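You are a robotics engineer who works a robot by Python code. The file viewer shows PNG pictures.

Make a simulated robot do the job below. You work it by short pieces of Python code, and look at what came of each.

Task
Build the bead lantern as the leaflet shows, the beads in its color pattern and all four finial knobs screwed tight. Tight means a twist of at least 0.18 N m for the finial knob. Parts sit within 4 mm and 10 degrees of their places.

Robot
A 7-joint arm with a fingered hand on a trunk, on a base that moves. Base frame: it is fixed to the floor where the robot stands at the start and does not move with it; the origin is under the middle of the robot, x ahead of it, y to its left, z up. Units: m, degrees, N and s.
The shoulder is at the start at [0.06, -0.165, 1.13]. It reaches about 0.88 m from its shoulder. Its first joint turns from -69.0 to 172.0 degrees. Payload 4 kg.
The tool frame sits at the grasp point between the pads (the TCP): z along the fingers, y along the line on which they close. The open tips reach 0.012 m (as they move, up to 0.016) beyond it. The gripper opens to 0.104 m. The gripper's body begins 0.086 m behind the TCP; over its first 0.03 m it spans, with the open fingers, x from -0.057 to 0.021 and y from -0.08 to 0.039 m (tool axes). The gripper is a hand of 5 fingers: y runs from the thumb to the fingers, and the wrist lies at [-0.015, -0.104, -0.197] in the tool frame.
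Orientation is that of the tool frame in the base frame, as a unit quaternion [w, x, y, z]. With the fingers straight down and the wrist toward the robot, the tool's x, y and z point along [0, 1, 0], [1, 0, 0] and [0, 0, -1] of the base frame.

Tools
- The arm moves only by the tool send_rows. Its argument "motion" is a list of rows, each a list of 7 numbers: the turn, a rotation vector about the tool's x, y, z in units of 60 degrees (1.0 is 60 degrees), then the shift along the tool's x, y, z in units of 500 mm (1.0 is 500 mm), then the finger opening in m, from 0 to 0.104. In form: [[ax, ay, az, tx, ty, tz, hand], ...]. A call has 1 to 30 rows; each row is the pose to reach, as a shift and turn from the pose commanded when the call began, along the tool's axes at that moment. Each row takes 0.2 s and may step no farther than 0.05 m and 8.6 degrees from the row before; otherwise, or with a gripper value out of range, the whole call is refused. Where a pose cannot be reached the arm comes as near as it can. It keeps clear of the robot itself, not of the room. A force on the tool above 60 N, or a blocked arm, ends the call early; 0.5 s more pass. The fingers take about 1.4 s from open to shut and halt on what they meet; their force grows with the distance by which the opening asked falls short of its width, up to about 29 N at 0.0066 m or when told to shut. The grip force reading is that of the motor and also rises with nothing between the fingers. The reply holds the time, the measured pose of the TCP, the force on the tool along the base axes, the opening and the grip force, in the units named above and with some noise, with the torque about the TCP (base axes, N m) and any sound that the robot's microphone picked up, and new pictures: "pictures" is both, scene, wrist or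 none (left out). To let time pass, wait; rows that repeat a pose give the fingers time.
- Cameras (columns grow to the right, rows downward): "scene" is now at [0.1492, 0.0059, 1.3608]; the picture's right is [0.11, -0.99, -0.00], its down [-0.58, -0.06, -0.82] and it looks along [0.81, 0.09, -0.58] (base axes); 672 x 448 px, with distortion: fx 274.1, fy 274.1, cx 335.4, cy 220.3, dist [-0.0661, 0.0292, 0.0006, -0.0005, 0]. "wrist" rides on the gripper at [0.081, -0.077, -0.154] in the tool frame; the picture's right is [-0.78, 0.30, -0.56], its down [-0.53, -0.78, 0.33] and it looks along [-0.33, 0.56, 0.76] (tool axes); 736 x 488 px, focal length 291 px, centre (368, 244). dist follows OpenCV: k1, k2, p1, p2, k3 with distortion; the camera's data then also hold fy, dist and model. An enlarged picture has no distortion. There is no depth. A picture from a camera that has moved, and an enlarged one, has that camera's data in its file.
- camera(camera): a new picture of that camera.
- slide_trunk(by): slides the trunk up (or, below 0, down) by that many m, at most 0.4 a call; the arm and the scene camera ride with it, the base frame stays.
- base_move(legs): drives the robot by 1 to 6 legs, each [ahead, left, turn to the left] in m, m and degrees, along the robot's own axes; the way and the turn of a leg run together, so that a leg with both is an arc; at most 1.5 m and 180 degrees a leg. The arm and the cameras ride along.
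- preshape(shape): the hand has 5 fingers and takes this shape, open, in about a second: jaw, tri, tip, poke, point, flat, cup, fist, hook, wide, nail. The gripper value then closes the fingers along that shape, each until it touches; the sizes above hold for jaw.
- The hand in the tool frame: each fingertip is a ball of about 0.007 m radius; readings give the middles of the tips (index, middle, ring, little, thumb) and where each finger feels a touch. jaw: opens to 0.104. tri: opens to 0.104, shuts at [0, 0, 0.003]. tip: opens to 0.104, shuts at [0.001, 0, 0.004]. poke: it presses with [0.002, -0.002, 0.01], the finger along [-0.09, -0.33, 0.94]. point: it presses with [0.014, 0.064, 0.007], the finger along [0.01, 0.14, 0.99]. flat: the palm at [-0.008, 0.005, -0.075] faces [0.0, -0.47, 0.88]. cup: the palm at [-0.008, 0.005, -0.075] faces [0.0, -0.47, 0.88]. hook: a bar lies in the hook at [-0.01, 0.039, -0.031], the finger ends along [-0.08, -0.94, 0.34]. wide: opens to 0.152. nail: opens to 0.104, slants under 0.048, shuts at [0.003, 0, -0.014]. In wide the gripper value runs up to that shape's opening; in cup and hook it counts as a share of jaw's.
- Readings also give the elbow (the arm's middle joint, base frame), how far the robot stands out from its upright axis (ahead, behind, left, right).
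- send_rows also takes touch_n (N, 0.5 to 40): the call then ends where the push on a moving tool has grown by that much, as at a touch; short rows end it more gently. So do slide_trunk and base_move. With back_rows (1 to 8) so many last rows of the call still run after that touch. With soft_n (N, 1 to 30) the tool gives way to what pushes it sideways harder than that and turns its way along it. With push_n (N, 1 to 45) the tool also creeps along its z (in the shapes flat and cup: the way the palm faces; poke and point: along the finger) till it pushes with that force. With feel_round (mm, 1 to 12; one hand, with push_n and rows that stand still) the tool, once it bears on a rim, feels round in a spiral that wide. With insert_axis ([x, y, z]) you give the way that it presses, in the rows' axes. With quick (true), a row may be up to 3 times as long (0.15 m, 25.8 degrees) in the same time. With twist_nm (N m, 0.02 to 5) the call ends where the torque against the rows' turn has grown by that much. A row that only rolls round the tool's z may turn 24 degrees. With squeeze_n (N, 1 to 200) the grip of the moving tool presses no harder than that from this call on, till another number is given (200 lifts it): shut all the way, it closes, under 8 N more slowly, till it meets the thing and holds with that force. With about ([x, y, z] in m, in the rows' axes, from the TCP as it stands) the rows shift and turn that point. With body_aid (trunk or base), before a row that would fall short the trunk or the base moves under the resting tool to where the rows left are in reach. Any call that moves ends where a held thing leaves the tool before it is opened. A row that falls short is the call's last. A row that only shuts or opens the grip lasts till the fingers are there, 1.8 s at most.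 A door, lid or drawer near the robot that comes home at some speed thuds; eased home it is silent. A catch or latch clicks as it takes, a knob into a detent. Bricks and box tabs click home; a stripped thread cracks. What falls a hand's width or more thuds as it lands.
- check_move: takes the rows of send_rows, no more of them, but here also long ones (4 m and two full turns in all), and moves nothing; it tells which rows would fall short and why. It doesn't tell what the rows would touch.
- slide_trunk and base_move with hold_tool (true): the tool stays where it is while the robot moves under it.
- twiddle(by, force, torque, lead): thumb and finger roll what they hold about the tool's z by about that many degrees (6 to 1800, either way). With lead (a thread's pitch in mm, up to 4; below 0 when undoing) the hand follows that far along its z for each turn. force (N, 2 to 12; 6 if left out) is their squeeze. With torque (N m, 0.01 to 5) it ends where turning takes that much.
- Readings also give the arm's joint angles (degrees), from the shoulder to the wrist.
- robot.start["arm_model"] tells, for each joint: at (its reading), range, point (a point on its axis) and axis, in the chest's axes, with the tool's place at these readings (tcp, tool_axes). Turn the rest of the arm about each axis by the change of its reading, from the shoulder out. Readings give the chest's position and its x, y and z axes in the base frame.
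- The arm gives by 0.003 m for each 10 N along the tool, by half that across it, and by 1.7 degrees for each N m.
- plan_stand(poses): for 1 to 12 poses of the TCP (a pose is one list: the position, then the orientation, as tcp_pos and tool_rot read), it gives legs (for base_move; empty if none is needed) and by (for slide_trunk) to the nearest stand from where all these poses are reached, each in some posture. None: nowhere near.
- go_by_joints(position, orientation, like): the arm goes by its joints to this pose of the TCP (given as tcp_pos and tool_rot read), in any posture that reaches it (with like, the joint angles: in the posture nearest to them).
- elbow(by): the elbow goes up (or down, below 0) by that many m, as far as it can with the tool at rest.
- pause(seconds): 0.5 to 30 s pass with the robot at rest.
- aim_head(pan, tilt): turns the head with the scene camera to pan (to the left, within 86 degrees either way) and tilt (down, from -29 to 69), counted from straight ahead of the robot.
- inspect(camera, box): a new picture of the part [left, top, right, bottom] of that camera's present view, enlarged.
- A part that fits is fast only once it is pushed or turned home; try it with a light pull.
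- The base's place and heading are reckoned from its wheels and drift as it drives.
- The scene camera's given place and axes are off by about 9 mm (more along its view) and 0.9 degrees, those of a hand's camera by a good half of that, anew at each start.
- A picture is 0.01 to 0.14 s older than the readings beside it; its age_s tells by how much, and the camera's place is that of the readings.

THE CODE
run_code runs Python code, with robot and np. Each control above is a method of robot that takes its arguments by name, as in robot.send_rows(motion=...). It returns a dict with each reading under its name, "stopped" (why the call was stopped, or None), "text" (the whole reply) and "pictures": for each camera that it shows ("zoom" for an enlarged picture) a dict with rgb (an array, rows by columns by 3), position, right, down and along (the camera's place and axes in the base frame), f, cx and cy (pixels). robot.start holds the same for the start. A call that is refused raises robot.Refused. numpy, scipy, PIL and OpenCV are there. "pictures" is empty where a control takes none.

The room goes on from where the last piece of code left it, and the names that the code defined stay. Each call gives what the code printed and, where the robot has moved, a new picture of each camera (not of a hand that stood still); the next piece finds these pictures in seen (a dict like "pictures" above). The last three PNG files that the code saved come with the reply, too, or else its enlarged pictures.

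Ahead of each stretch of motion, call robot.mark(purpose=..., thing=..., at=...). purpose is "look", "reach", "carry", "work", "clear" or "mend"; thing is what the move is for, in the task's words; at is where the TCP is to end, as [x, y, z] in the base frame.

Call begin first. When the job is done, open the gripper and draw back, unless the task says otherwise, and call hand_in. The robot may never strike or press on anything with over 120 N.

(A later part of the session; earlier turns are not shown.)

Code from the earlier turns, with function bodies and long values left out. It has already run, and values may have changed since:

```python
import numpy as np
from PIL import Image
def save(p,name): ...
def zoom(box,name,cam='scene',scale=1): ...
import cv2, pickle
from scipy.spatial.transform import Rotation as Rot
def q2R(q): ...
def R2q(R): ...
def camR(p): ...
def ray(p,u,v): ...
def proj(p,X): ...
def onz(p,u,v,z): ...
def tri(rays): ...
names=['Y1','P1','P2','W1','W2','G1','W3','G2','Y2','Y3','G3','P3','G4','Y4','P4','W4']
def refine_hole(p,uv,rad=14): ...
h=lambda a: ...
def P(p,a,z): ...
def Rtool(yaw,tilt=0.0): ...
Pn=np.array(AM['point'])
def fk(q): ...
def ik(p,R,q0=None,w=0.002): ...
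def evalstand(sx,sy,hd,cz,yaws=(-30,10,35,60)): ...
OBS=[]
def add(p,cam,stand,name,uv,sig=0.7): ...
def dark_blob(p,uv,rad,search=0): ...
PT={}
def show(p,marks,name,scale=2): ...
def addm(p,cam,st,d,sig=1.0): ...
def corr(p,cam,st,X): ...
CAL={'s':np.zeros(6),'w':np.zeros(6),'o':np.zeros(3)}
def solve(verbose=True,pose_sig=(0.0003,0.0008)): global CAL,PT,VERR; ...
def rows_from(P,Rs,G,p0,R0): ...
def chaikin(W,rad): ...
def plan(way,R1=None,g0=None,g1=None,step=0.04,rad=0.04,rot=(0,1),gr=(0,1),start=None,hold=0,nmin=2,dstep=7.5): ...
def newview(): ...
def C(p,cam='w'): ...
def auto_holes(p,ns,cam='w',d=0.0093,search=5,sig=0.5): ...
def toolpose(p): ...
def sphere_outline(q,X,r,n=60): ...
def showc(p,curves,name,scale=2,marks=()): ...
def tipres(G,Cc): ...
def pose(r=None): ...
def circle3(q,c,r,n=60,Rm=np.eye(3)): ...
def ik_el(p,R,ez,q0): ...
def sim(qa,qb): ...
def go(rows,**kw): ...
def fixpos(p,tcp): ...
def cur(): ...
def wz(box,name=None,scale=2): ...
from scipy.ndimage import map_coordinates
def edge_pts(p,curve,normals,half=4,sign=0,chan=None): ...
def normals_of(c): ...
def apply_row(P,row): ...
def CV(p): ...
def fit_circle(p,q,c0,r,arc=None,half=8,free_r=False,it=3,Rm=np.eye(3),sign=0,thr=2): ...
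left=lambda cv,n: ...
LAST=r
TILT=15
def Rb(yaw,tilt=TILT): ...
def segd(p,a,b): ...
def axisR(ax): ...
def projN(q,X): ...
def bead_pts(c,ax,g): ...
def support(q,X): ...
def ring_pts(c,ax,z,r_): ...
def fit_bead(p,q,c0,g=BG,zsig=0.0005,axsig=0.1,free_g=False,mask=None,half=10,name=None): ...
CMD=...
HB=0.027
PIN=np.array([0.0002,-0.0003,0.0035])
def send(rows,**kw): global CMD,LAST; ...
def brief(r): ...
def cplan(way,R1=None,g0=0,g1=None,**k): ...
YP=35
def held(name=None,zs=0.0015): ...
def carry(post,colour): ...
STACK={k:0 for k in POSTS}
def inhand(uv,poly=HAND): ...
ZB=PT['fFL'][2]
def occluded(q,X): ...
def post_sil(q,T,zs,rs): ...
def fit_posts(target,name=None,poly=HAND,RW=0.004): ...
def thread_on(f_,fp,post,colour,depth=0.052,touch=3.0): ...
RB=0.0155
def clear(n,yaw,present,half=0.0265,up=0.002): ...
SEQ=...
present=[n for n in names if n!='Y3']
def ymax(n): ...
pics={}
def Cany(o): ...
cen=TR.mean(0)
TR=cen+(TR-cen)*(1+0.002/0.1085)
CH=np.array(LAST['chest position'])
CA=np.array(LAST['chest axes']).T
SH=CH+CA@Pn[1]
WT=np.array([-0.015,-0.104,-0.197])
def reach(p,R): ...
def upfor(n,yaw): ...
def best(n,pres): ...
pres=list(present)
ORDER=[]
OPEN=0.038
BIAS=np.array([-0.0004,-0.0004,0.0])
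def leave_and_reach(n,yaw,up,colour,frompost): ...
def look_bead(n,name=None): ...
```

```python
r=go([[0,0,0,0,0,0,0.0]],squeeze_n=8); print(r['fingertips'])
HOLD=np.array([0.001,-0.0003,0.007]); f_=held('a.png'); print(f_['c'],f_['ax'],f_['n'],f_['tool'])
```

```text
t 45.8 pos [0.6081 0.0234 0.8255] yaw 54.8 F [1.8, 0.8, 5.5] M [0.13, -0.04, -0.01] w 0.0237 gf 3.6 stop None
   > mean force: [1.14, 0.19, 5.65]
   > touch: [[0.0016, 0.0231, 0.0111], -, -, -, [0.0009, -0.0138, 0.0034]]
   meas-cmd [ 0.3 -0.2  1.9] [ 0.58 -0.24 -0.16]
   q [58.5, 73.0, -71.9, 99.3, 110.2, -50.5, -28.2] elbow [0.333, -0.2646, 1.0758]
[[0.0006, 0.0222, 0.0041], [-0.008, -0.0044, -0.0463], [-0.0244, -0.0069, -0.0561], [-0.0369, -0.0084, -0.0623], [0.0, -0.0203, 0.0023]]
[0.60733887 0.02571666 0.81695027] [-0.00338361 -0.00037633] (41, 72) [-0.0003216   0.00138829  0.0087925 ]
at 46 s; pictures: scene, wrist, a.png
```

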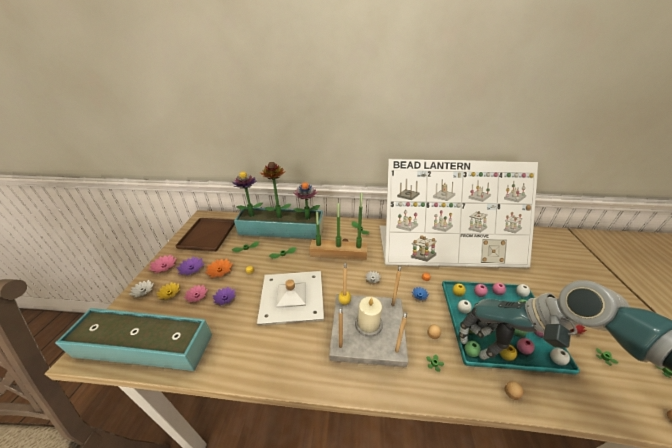

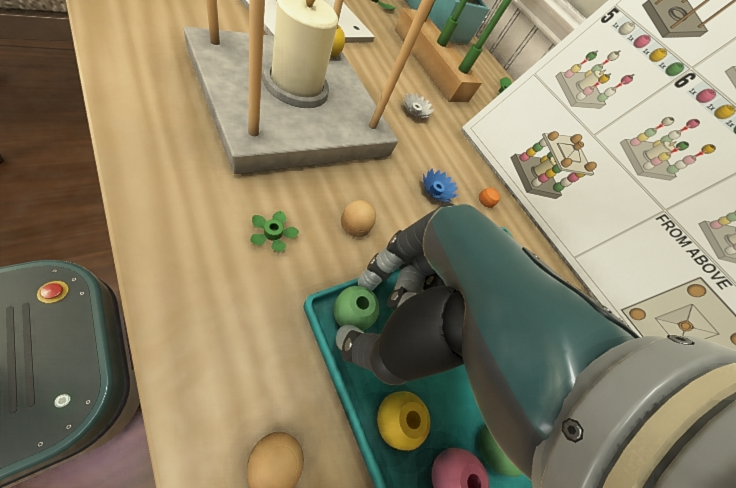

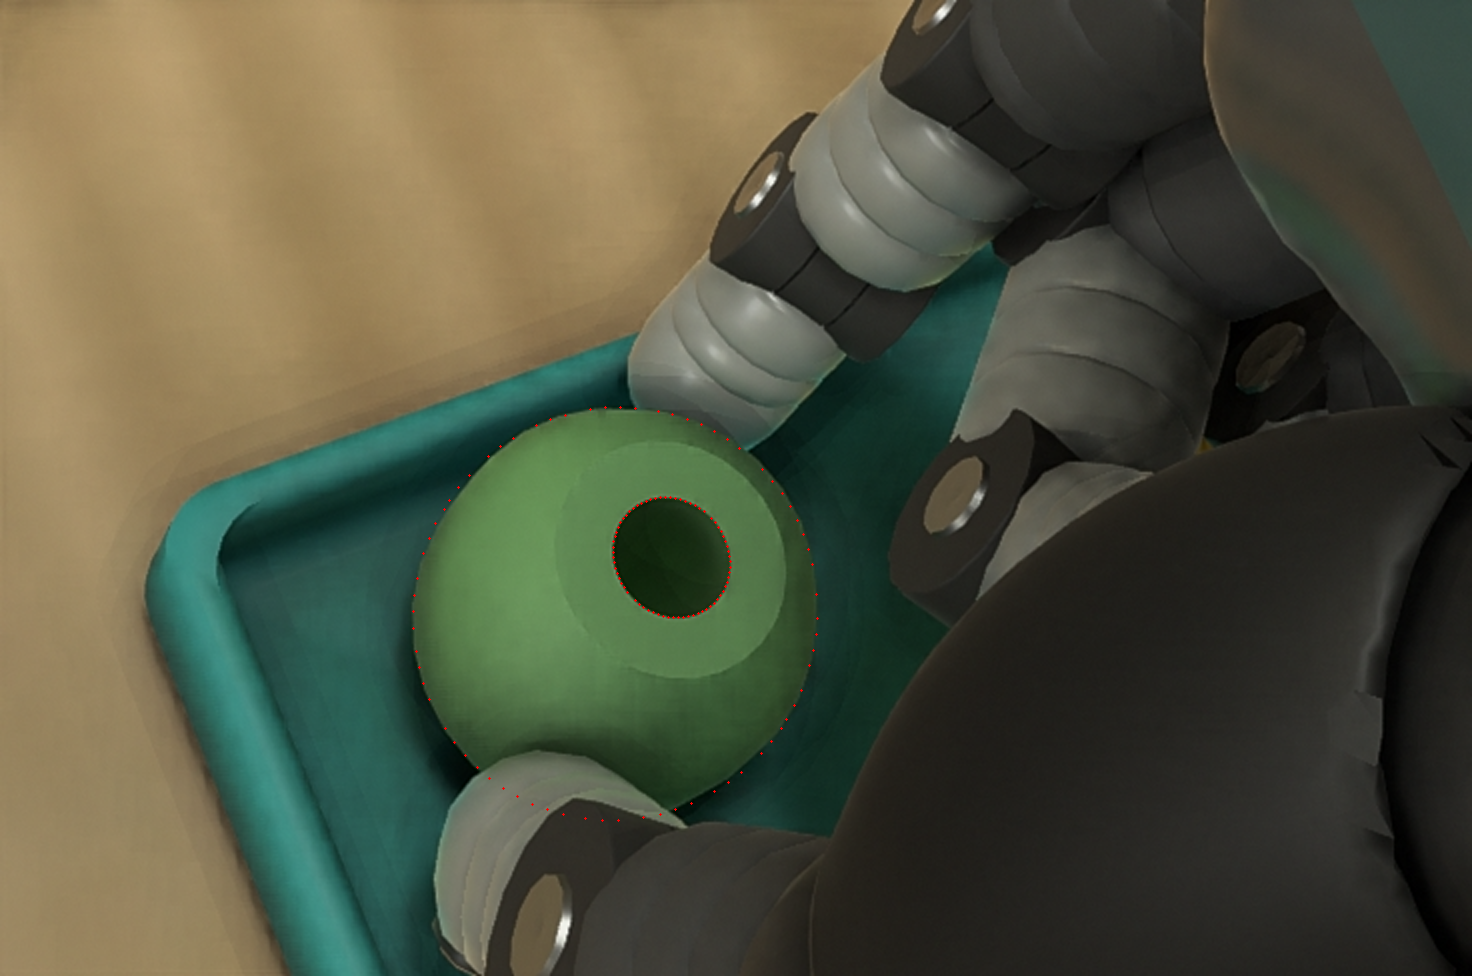

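```python
def carry(post,colour,gentle=False,pre=[],**kw):
    T=PT['t'+post]; Rp=Rb(YP); tg=T+[0,0,HB/2+0.006]-Rp@HOLD-BIAS; p0,R0=CMD
    robot.mark(purpose='carry',thing=colour+' bead',at=[float(v) for v in tg])
    zc=1.0; d=tg-p0; d[2]=0; L=np.linalg.norm(d); u=d/L
    s=np.clip((0.12-p0[1])/u[1],0.03,L-0.045)
    way=[np.r_[p0[:2],0.89],np.r_[(p0+u*s)[:2],zc],np.r_[tg[:2],zc],tg]
    rows=cplan(way,Rp,0,rad=[0.03,0.05,0.02],rot=(0.12,0.8),step=0.042,hold=1)
    if gentle: rows=rows_from([p0+[0,0,0.0025],p0+[0,0,0.005]],[R0]*2,[0,0],p0,R0)+rows
    return go(list(pre)+rows,**kw)
HOLD=f_['tool']*[1,0,1]
r=carry('BR','green',gentle=True)
f_=held('a.png'); print(f_['c'],f_['ax'],f_['n'],f_['tool'],HOLD)
fp=fit_posts('BR','b.png'); print(fp); print('offset mm',(fp['T'][:2]-f_['c'][:2])*1e3)
```

```text
t 48.4 pos [0.6751 0.2002 0.977 ] yaw 34.9 F [0.1, 0.2, -0.7] M [-0.04, 0.0, 0.02] w 0.0237 gf 3.3 stop None
   > touch: [[-0.0001, 0.0163, 0.0043], -, -, -, [-0.0003, -0.0142, 0.0036]]
   meas-cmd [ 0.2 -1.  -0.8] [ 0.03  0.12 -0.12]
   q [82.0, 49.6, -72.4, 100.8, 82.8, -62.9, 30.3] elbow [0.4484, -0.1726, 1.1005]
[0.67495011 0.20201964 0.96851096] [-0.00330923  0.00725588] (41, 72) [-0.00064709  0.00094429  0.00861781] [-0.0003216  0.         0.0087925]
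{'T': array([0.67365724, 0.20191447, 0.94973315]), 'shift': array([ 0.26, -0.44]), 'yaw': np.float64(-0.07), 'dr': np.float64(-0.03), 'sd': array([0.02, 0.02]), 'cnt': {'BL': 98, 'BR': 78, 'FR': 125, 'FL': 124}}
offset mm [-1.29287522 -0.10517188]
at 48 s; pictures: scene, wrist, a.png, b.png
```

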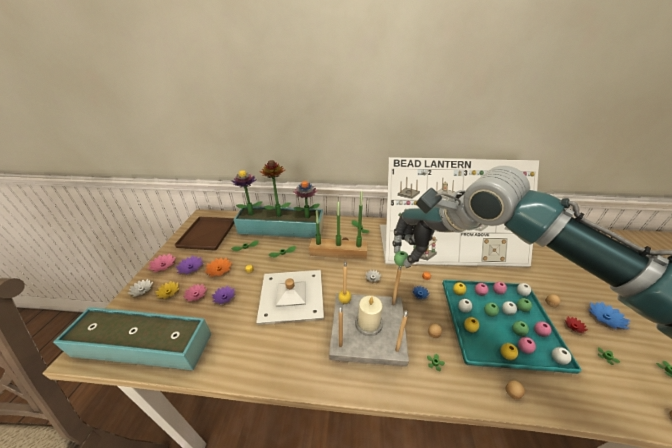

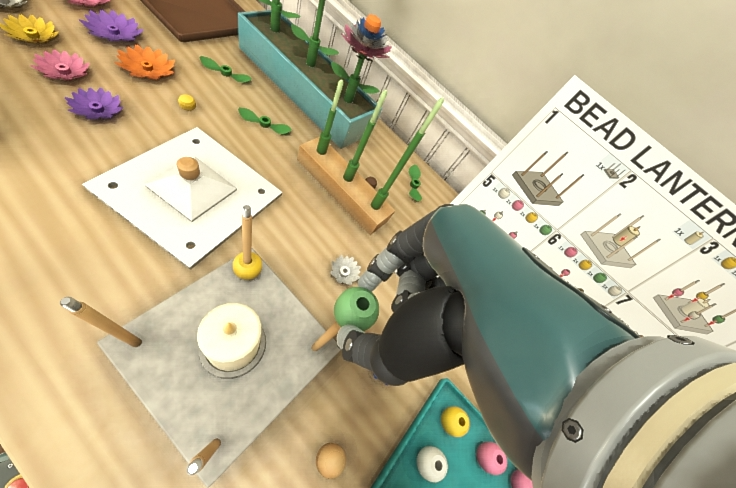

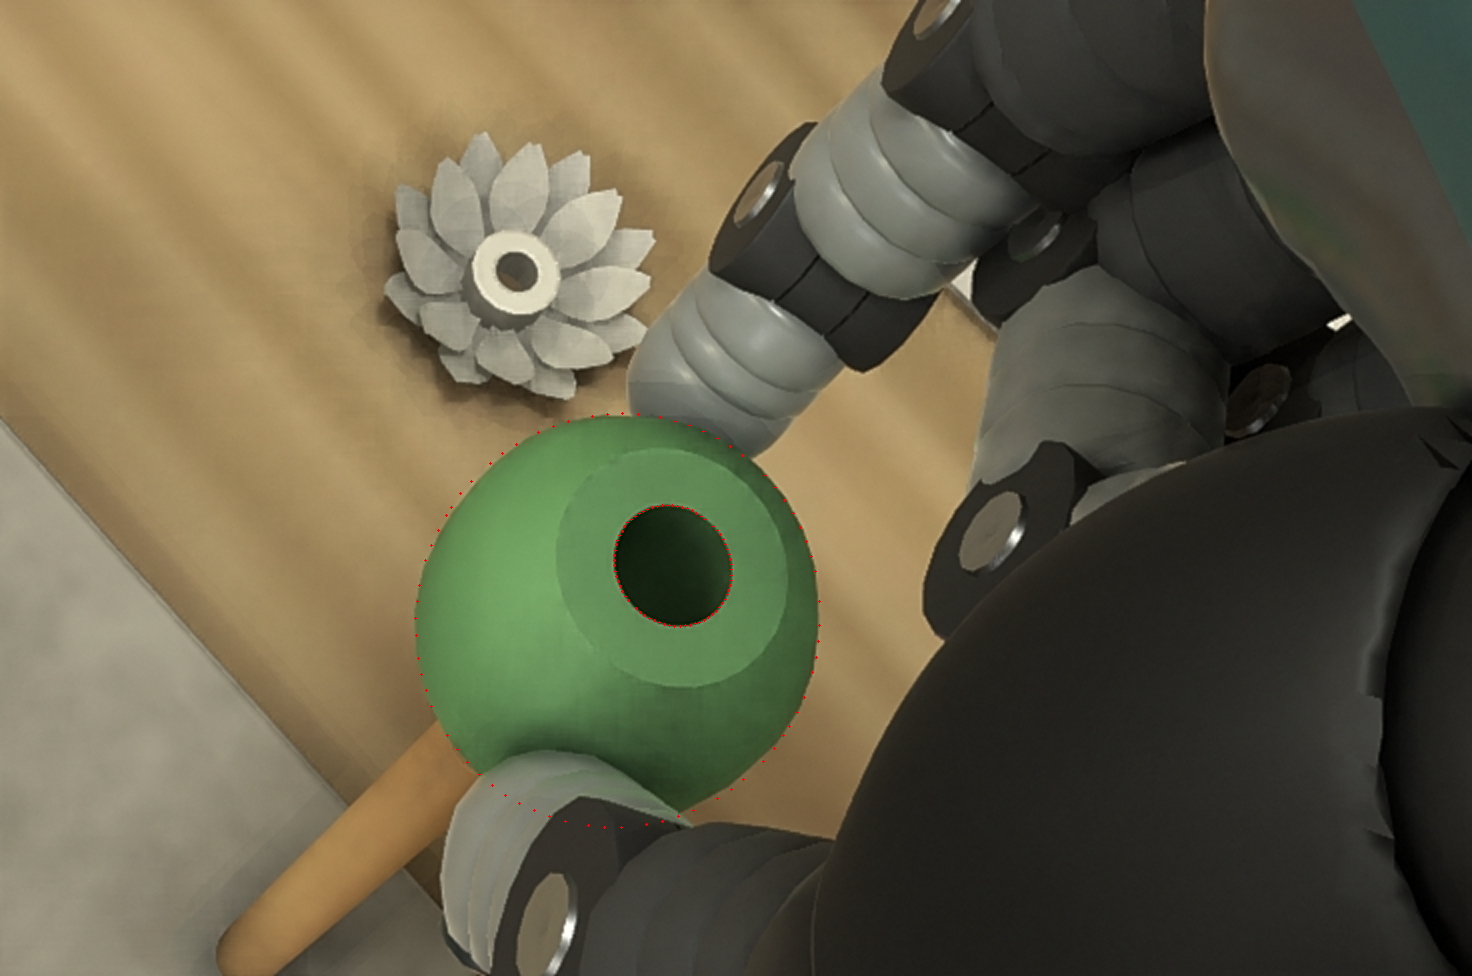

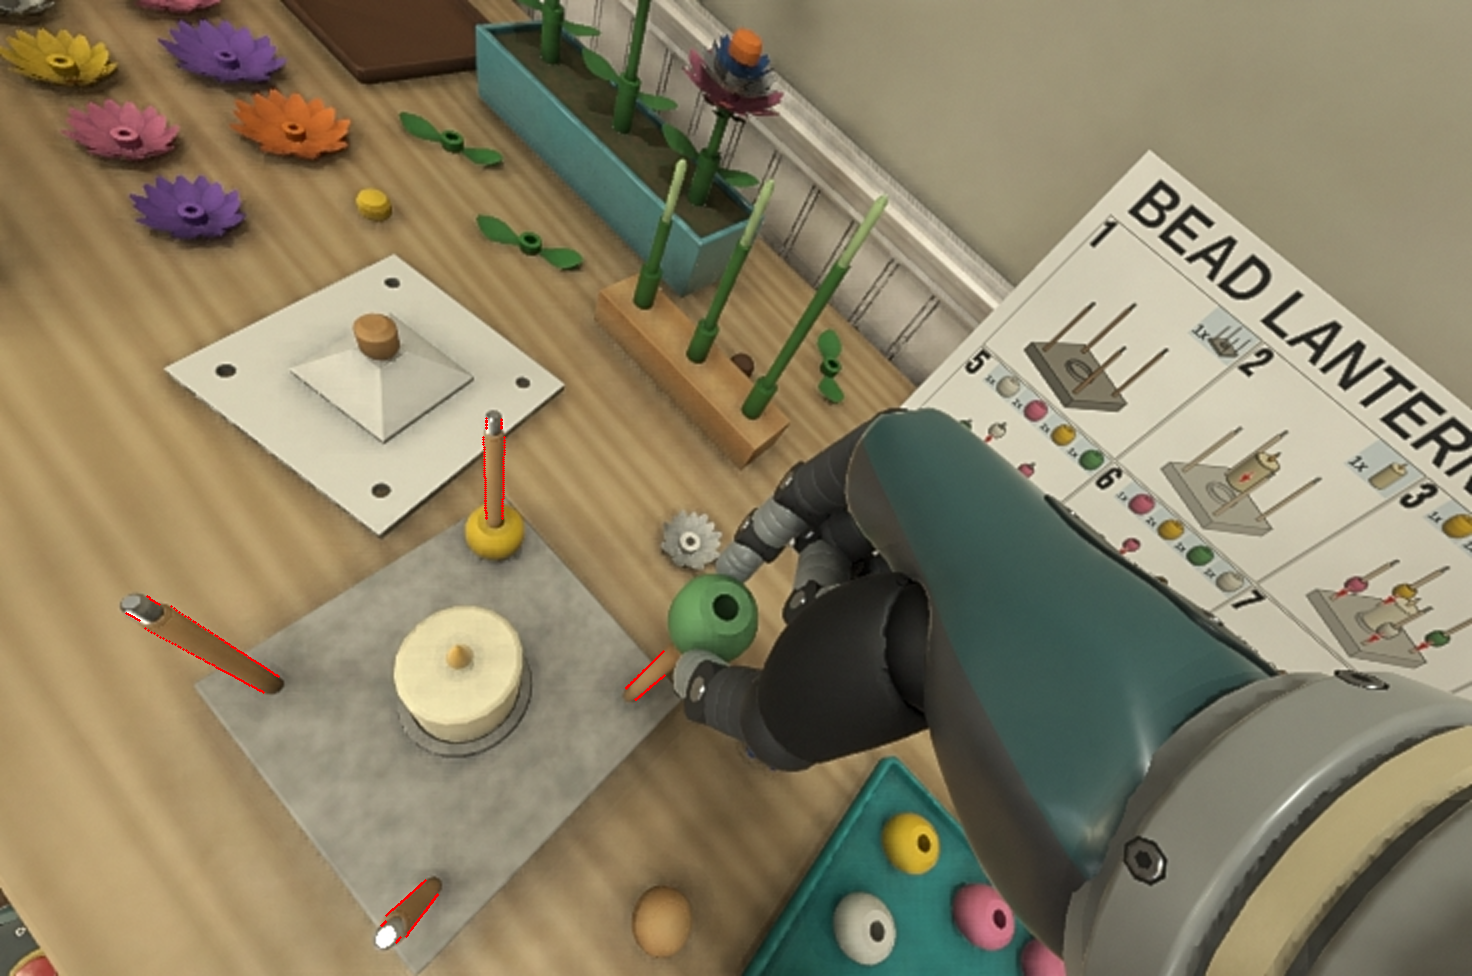

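```python
def thread_on(f_,fp,post,colour,depth=0.054,touch=3.5,k=0.75):
    t,R=cur(); lag=(t-CMD[0]-BIAS)[:2]
    d=np.r_[fp['T'][:2]-(f_['c'][:2]-f_['ax']*HB/4)+k*lag,0]; T=fp['T']
    zend=max(T[2]-depth,ZB+HB*(STACK[post]+0.5)+0.002); D=f_['c'][2]-zend-(t[2]-CMD[0][2])*k
    p0,R0=CMD; robot.mark(purpose='carry',thing=colour+' bead',at=[float(v) for v in p0+d-[0,0,D]])
    dz=np.r_[0.002,np.linspace(0.002,D,int(np.ceil((D-0.002)/0.005))+1)[1:]]
    Pp=[p0+d-[0,0,z] for z in dz]
    print('corr',(d*1e3).round(1),'down',round(D,4))
    return go(rows_from(Pp,[R0]*len(Pp),[0]*len(Pp),p0,R0),touch_n=touch)
HOLD=f_['tool']
r=thread_on(f_,fp,'BR','green')
f_=held('a.png'); print(f_['c'],f_['ax'],f_['n'],f_['tool'])
```

```text
corr [-0.9 -0.5  0. ] down 0.0734
t 52.0 pos [0.6737 0.2018 0.9045] yaw 34.9 F [0.4, -0.2, -0.1] M [0.01, 0.01, -0.02] w 0.0234 gf 3.4 stop None
   > touch: [[-0.0004, 0.0159, 0.004], -, -, -, [-0.0003, -0.0141, 0.0049]]
   meas-cmd [-0.4  1.1  0.1] [ 0.17  0.16 -0.09]
   q [74.1, 50.1, -74.6, 101.1, 76.8, -55.6, 30.0] elbow [0.4431, -0.1736, 1.0682]
[0.67338797 0.2036371  0.89583999] [-0.00525042 -0.00399467] (37, 42) [-0.00064597  0.00085033  0.00879505]
at 52 s; pictures: scene, wrist, a.png
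```

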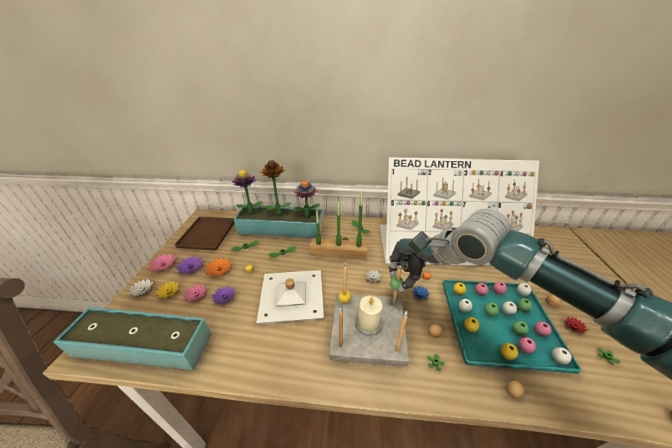

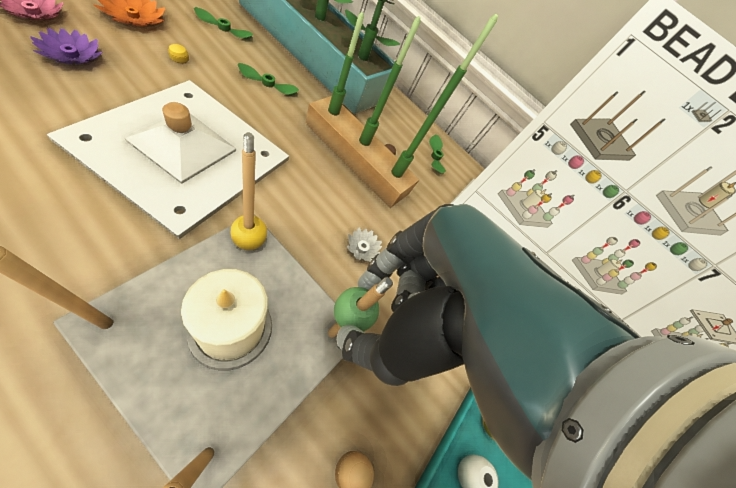

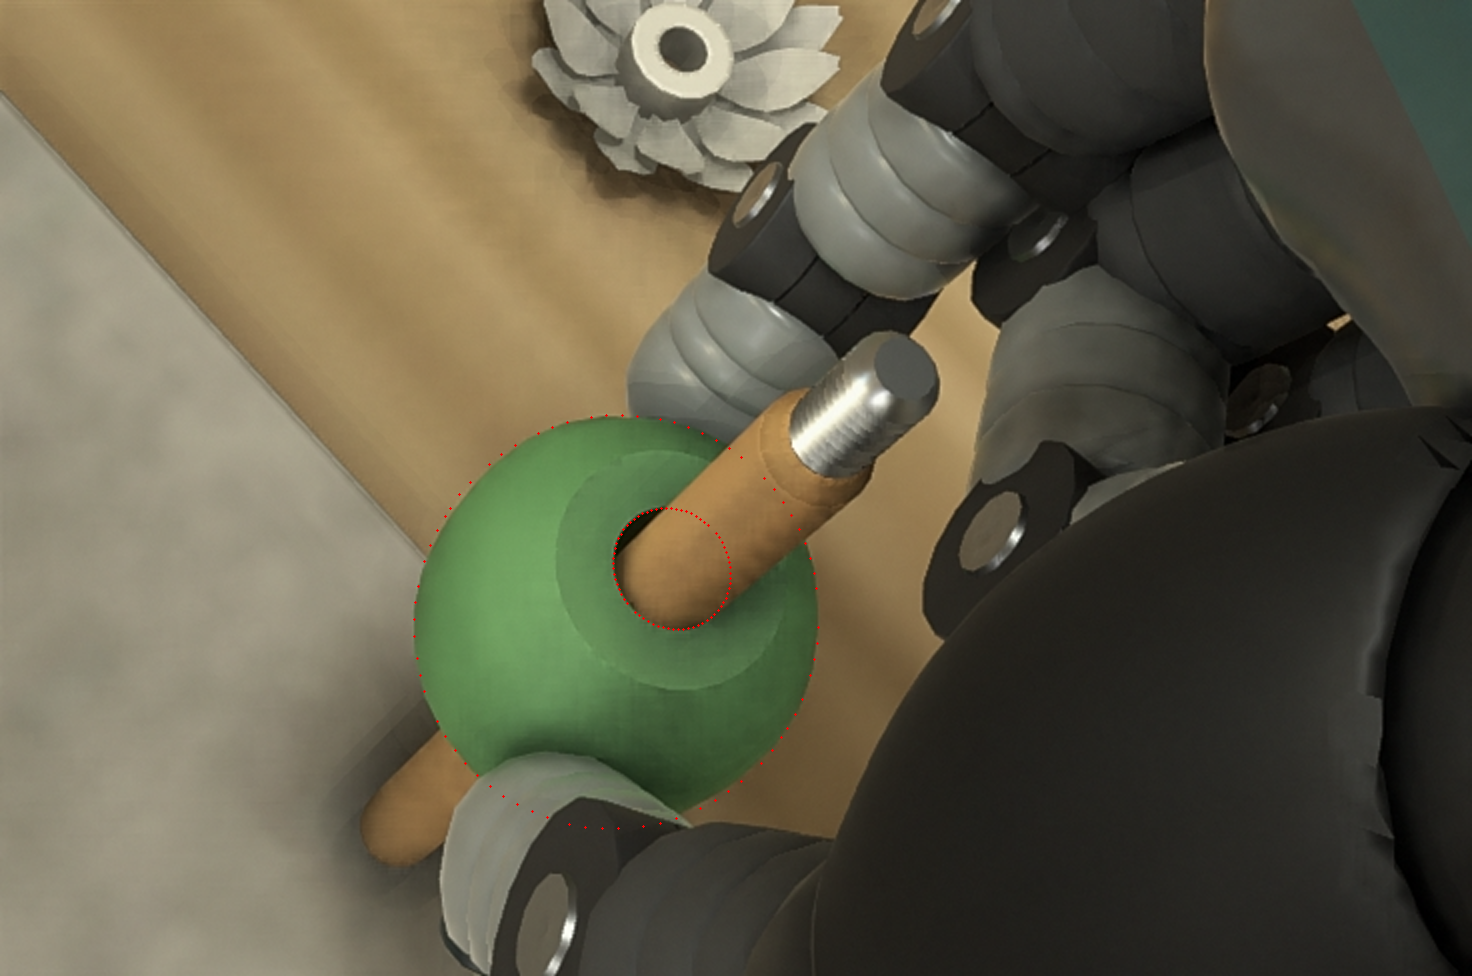

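```python
BIAS=np.array([-0.0002,-0.0003,0.0])
def upfor(n,yaw,half=0.024):
    need=0
    for sg in (1,-1):
        s_=(PT[n]+Rb(yaw)@[0,sg*half,0])[:2]
        for i in range(4):
            a,b=TR[i],TR[(i+1)%4]; u=(b-a)/np.linalg.norm(b-a); nn=np.array([-u[1],u[0]]); nn*=np.sign(np.dot(nn,cen-a))
            s=max(np.dot(s_-a,nn)-0.004,0)
            if s<0.0078: need=max(need,np.sqrt(0.0078**2-s*s))
    return float(np.clip(0.814+need-0.8168,0.001,0.005))
def leave_and_reach(n,yaw,colour,prevcolour):
    up=upfor(n,yaw); op=0.0355 if upfor(n,yaw,0.027)>0.0012 else 0.040
    R=Rb(yaw); tg=PT[n]-[0,0,HB/2-up]-R@PIN-BIAS; p0=CMD[0]; print('up',round(up,4),'open',op)
    robot.mark(purpose='clear',thing=prevcolour+' bead',at=[float(p0[0]),float(p0[1]),0.985])
    send([[0,0,0,0,0,0,op]])
    robot.mark(purpose='reach',thing=colour+' bead',at=[float(v) for v in tg])
    d=tg-p0; d[2]=0; L=np.linalg.norm(d); u=d/L
    s=max((p0[1]-0.135)/-u[1],0.05); s=min(s,L-0.05)
    way=[np.r_[p0[:2],0.995],np.r_[(p0+u*s)[:2],0.995],np.r_[tg[:2],0.90],np.r_[tg[:2],tg[2]+0.022]]
    rows=cplan(way,R,op,rad=[0.025,0.05,0.04],rot=(0.22,0.85),step=0.042)
    P0,R0=CMD
    rows+=rows_from([tg+[0,0,0.012],tg+[0,0,0.004],tg],[R]*3,[op]*3,P0,R0)
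    return go(rows)
def thread_on(f_,fp,post,colour,depth=0.054,touch=3.5,k=0.8):
    t,R=cur(); lag=(t-CMD[0]-BIAS)[:2]-fp['shift']*1e-3
    d=np.r_[fp['T'][:2]-(f_['c'][:2]-f_['ax']*HB/4)+k*lag,0]; T=fp['T']
    zend=max(T[2]-depth,ZB+HB*(STACK[post]+0.5)+0.002); D=f_['c'][2]-zend-(t[2]-CMD[0][2])*k
    p0,R0=CMD; robot.mark(purpose='carry',thing=colour+' bead',at=[float(v) for v in p0+d-[0,0,D]])
    dz=np.r_[0.002,np.linspace(0.002,D,int(np.ceil((D-0.002)/0.005))+1)[1:]]
    Pp=[p0+d-[0,0,z] for z in dz]
    print('lag',(lag*1e3).round(1),'corr',(d*1e3).round(1),'down',round(D,4))
    return go(rows_from(Pp,[R0]*len(Pp),[0]*len(Pp),p0,R0),touch_n=touch)
r=leave_and_reach('W4',55,'white','green'); STACK['BR']=1
f_=look_bead('W4','a.png')
```

```text
up 0.0045 open 0.0355
t 53.6 pos [0.6735 0.2018 0.9046] yaw 34.9 F [0.5, -0.2, 0.5] M [-0.03, 0.01, -0.01] w 0.0331 gf 0.1 stop None
   > mean force: [-0.13, -0.26, -0.09]
   meas-cmd [-0.5  1.1  0.2] [ 0.16  0.15 -0.09]
t 57.3 pos [ 0.6373 -0.1469  0.8258] yaw 54.8 F [1.1, -0.1, 2.6] M [-0.08, 0.07, 0.02] w 0.0338 gf 0.1 stop None
   > touch: [-, -, -, -, [0.001, -0.0292, 0.0121]]
   meas-cmd [-0.6 -0.5  1.2] [-0.19  0.12 -0.19]
   q [58.6, 76.8, -69.5, 73.2, 125.9, -67.4, -56.7] elbow [0.3156, -0.2731, 1.0828]
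W4 bead vs pinch (side, along, below) mm [-0.  -0.8  4.9] vs map [-0.9 -0.9  0.8] (47, 72)
at 57 s; pictures: scene, wrist, a.png
```

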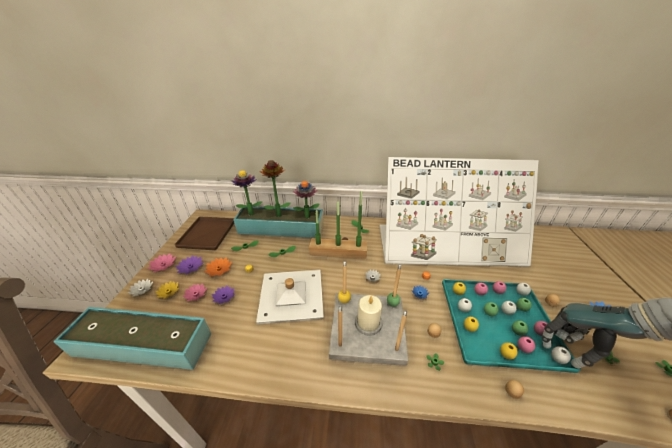

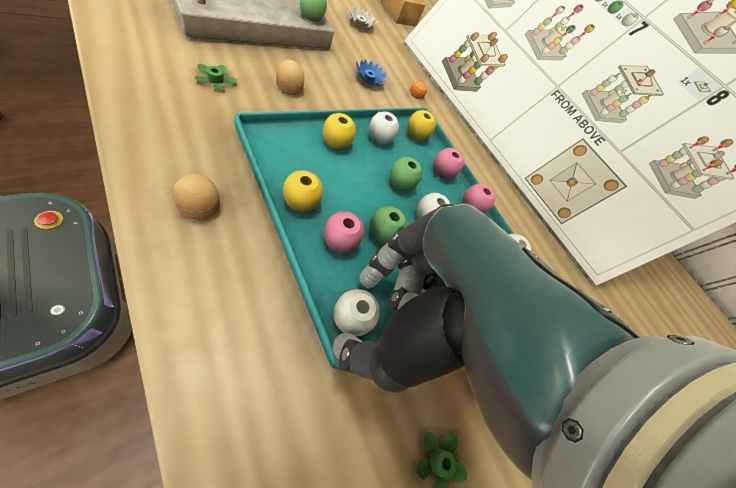

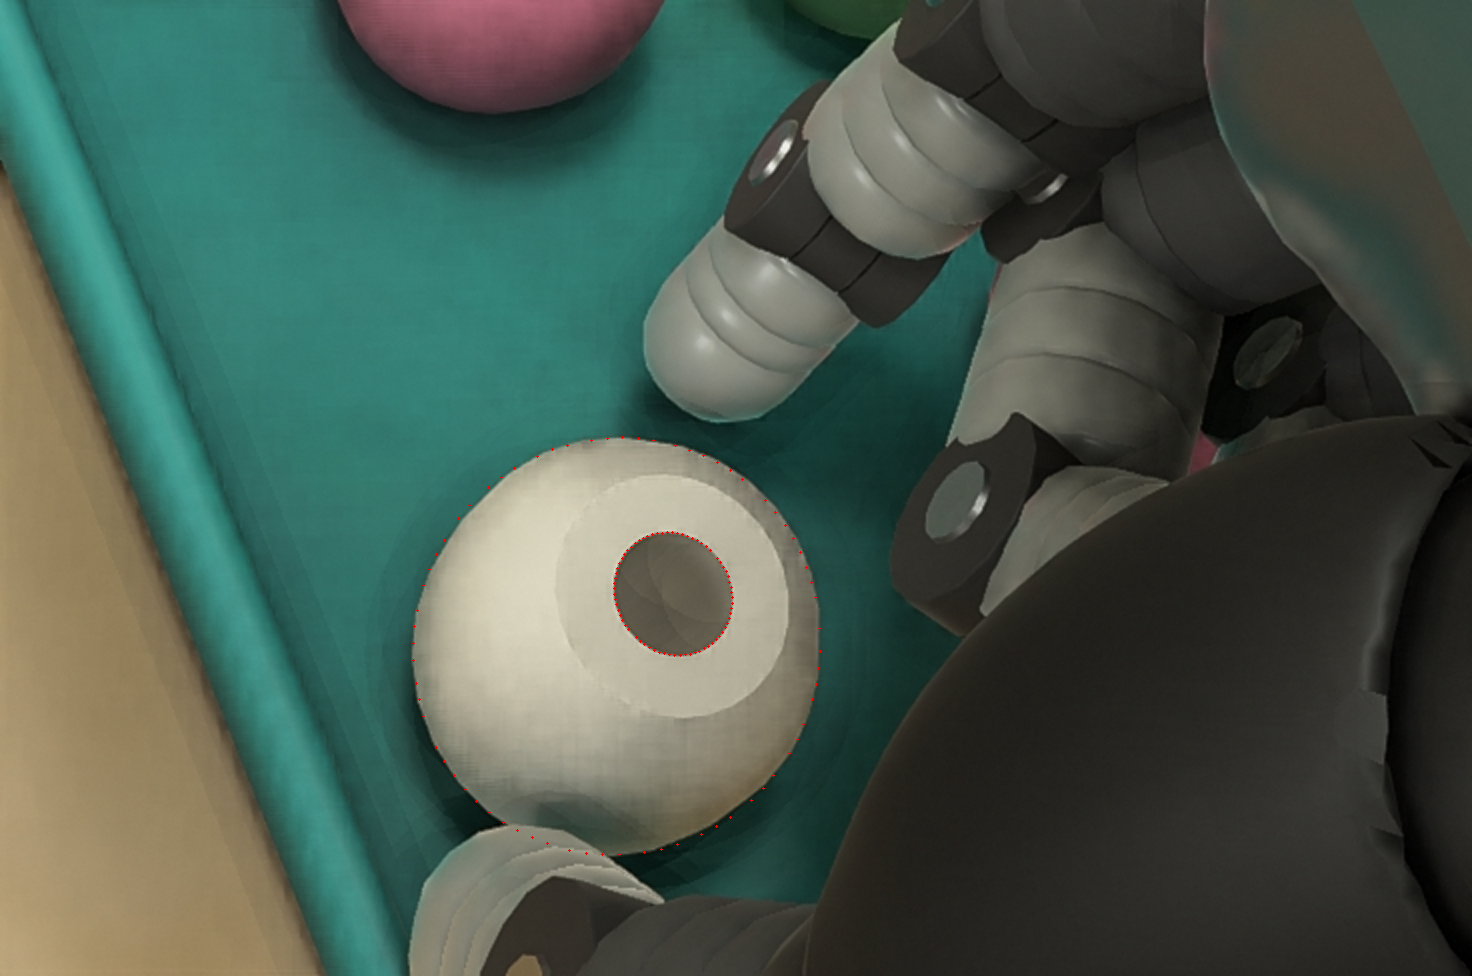

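```python
def pinch(f_):
    global HOLD
    r=send([[0,0,0,0,0,0,0.0]],squeeze_n=8)
    HOLD=f_['tool']*[1,0,1]+[-0.0004,0,0]
    g=held(); HOLD=g['tool'].copy(); print('   held',(g['tool']*1e3).round(1),'tilt',np.degrees(g['ax']).round(1),g['n'])
    if not(0.02<r['grip_width']<0.031 and r['gripper_force']>2 and np.abs(g['ax']).max()<0.1): raise RuntimeError('check grip')
    return g
def aim(post,name=None):
    global HOLD
    f_=held(name); HOLD=f_['tool'].copy(); fp=fit_posts(post)
    off=(fp['T'][:2]-f_['c'][:2])*1e3
    print('   held',(f_['tool']*1e3).round(1),'tilt',np.degrees(f_['ax']).round(1),f_['n'],'gap',round((f_['c'][2]-HB/2-fp['T'][2])*1e3,1),'offset',off.round(1),'shift',fp['shift'],fp['yaw'],fp['sd'],fp['cnt'])
    if f_['n'][0]<25 or f_['n'][1]<45 or np.abs(off).max()>5 or np.abs(f_['ax']).max()>0.1 or fp['sd'].max()>0.3 or LAST['gripper_force']<2: raise RuntimeError('check aim')
    return f_,fp
g=pinch(f_)
r=carry('FR','white',gentle=True)
f_,fp=aim('FR','a.png')
r=thread_on(f_,fp,'FR','white')
```

```text
t 58.7 pos [ 0.6379 -0.1467  0.8237] yaw 54.8 F [-0.4, -0.3, 0.0] M [0.03, 0.04, 0.0] w 0.0233 gf 8.1 stop None
   > mean force: [0.04, -0.28, 1.31]
   > touch: [[0.0001, 0.0138, 0.0037], -, -, -, [-0.0004, -0.0165, 0.003]]
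   meas-cmd [-0.1 -0.3 -0.9] [-0.17  0.23 -0.24]
   held [-1.  -0.8  6.5] tilt [-0.4 -0.4] (42, 72)
t 62.0 pos [0.5592 0.1808 0.9749] yaw 35.1 F [0.3, 0.4, -0.7] M [0.01, 0.01, 0.01] w 0.0214 gf 7.9 stop None
   > touch: [[0.0004, 0.0133, 0.0049], -, -, -, [-0.0002, -0.0145, 0.0028]]
   meas-cmd [-1.5 -0.9 -0.9] [0.04 0.06 0.09]
   q [80.0, 61.7, -69.7, 125.8, 79.5, -64.8, 44.8] elbow [0.3993, -0.2218, 1.093]
   held [-1.  -0.8  6.7] tilt [-0.3  0.2] (43, 72) gap 4.9 offset [1.1 0.1] shift [-0.24 -0.46] 0.04 [0.03 0.02] {'BL': 93, 'FR': 65, 'FL': 118}
lag [-1.  -0.1] corr [0.2 0.  0. ] down 0.0731
t 65.6 pos [0.5601 0.1816 0.903 ] yaw 35.1 F [0.2, -0.4, -0.2] M [0.01, -0.02, -0.04] w 0.0212 gf 8.2 stop None
   > touch: [[-0.0003, 0.0142, 0.0053], -, -, -, [-0.0008, -0.0159, 0.0027]]
   meas-cmd [-0.8 -0.1  0.4] [0.16 0.04 0.1 ]
   q [71.0, 62.3, -73.5, 125.8, 69.4, -57.3, 45.0] elbow [0.3908, -0.2272, 1.0661]
at 66 s; pictures: scene, wrist, a.png
```

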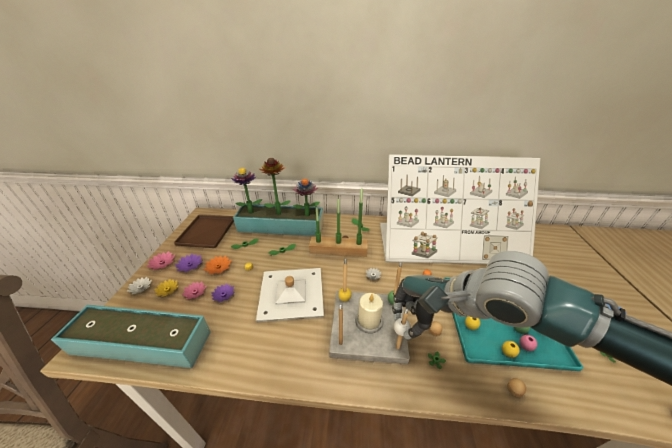

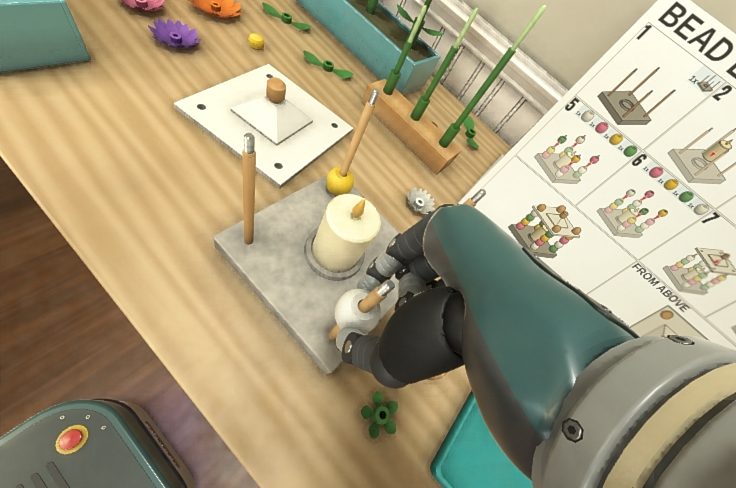

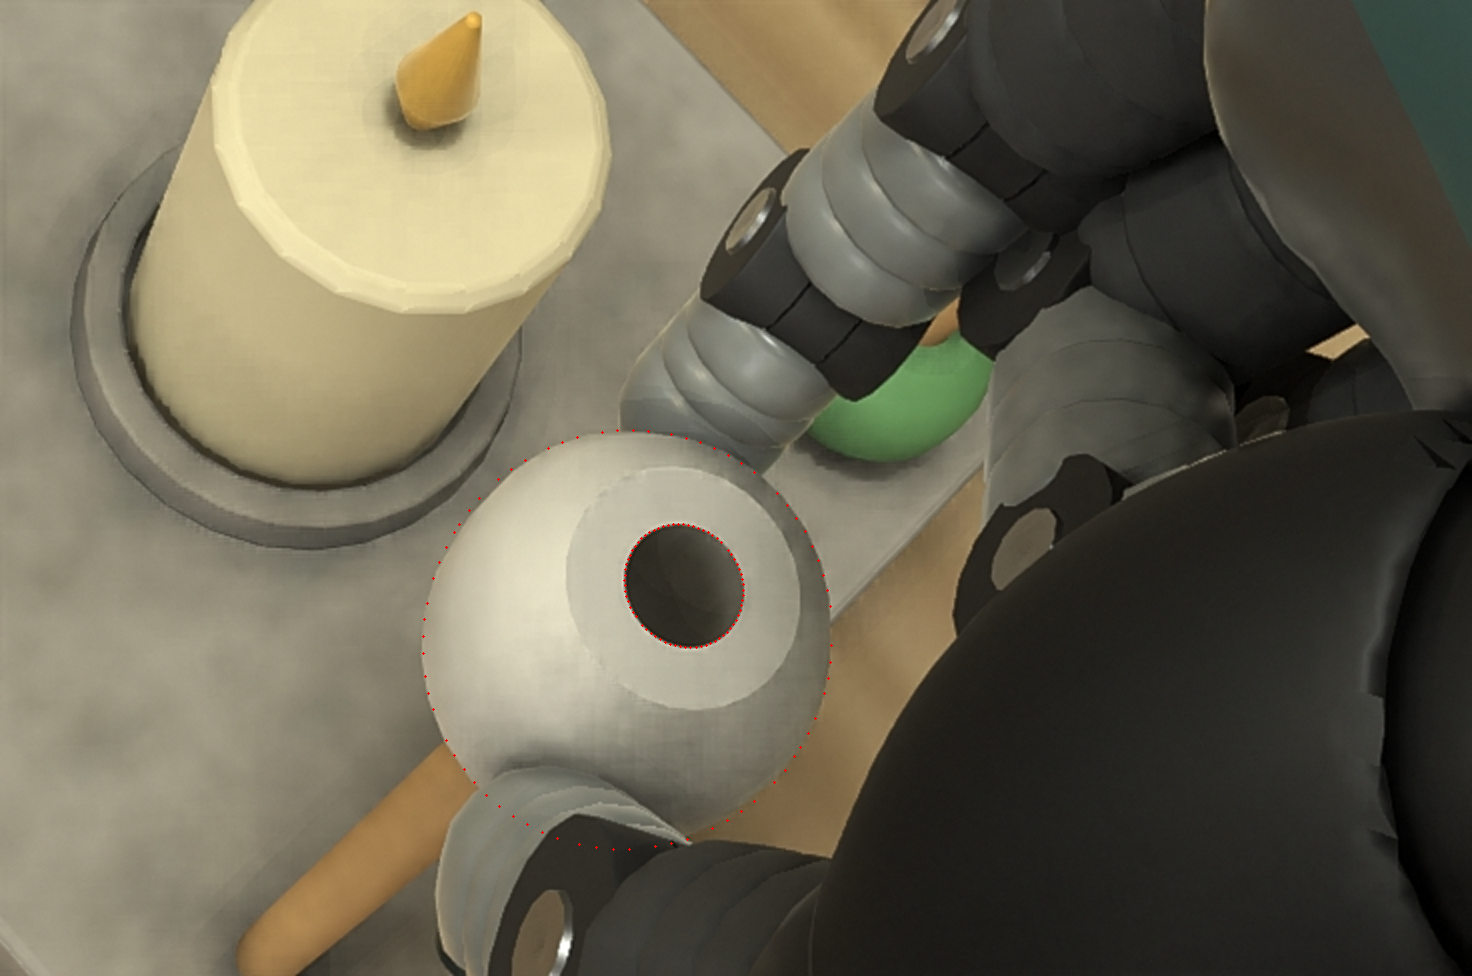

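```python
COL={'Y':'yellow','G':'green','W':'white','P':'pink'}
PREV=['FR','white']; present=[n for n in names if n not in('Y3','G4','W4')]
def cycle(post,n,yaw,name=None):
    if LAST['stopped']: raise RuntimeError('previous bead stopped')
    colour=COL[n[0]]; print('=====',post,n,yaw)
    r=leave_and_reach(n,yaw,colour,PREV[1]); STACK[PREV[0]]+=1; PREV[:]=[None,None]
    f_=look_bead(n)
    if abs(f_['off'][0])>0.0022 or abs(f_['off'][1])>0.003 or f_['off'][2]>0.006 or f_['n'][1]<45 or abs(r['ft_force'][2])>7: raise RuntimeError('check approach')
    pinch(f_); present.remove(n)
    carry(post,colour,gentle=upfor(n,yaw)>0.002)
    f_,fp=aim(post,name)
    r=thread_on(f_,fp,post,colour); PREV[:]=[post,colour]
    return r
r=cycle('FL','P3',35,'a.png')
```

```text
===== FL P3 35
up 0.001 open 0.04
t 67.3 pos [0.56   0.1814 0.9026] yaw 35.1 F [-0.1, -0.2, 0.5] M [0.0, -0.05, 0.03] w 0.0382 gf 0.0 stop None
   > mean force: [-0.18, -0.36, 0.02]
   meas-cmd [-0.9 -0.3 -0. ] [ 0.13 -0.    0.08]
t 71.4 pos [ 0.6947 -0.1291  0.8201] yaw 35.1 F [0.2, 0.9, 0.5] M [0.0, -0.03, 0.01] w 0.0382 gf 0.1 stop None
   meas-cmd [-0.9  0.1 -1. ] [0.08 0.12 0.12]
   q [57.2, 73.3, -65.9, 73.2, 117.1, -55.4, -35.3] elbow [0.3316, -0.2684, 1.0644]
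P3 bead vs pinch (side, along, below) mm [ 0.4  0.2 -0. ] vs map [-0.8  0.9 -0. ] (50, 72)
t 73.0 pos [ 0.6947 -0.1291  0.8202] yaw 35.1 F [0.2, 0.2, -0.5] M [0.01, 0.06, -0.03] w 0.0242 gf 7.7 stop None
   > mean force: [0.02, 0.02, 0.04]
   > touch: [[-0.0011, 0.0143, 0.004], -, -, -, [0.0004, -0.0156, 0.0027]]
   meas-cmd [-0.9  0.1 -0.9] [0.08 0.13 0.12]
   held [ 0.7 -1.1  3.3] tilt [-0.6 -1. ] (38, 72)
t 76.6 pos [0.539  0.2945 0.9715] yaw 35.0 F [-0.3, 0.1, 0.5] M [-0.01, 0.02, 0.03] w 0.0226 gf 7.7 stop None
   > touch: [[-0.001, 0.0143, 0.0037], -, -, -, [0.0002, -0.0159, 0.0023]]
   meas-cmd [-1.6 -0.6 -0.8] [0.06 0.06 0.04]
   q [84.4, 41.6, -75.0, 123.3, 68.5, -70.1, 62.9] elbow [0.4768, -0.1311, 1.0936]
   held [ 0.5 -1.4  3.6] tilt [-1.4 -1. ] (38, 72) gap 4.8 offset [ 0.5 -0.1] shift [-1.05 -0.71] -0.02 [0.21 0.03] {'FR': 88, 'FL': 66}
lag [-0.4  0.4] corr [0.1 0.1 0. ] down 0.0729
t 80.3 pos [0.5399 0.2947 0.8988] yaw 35.1 F [-0.5, 0.5, -0.3] M [-0.01, -0.02, 0.0] w 0.0232 gf 8.2 stop None
   > touch: [[-0.0006, 0.0136, 0.0044], -, -, -, [0.0, -0.0161, 0.0024]]
   meas-cmd [-0.8 -0.5 -0.6] [0.24 0.05 0.05]
   q [75.7, 42.5, -79.2, 123.6, 57.7, -64.7, 63.4] elbow [0.4684, -0.1356, 1.0516]
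at 80 s; pictures: scene, wrist, a.png
```

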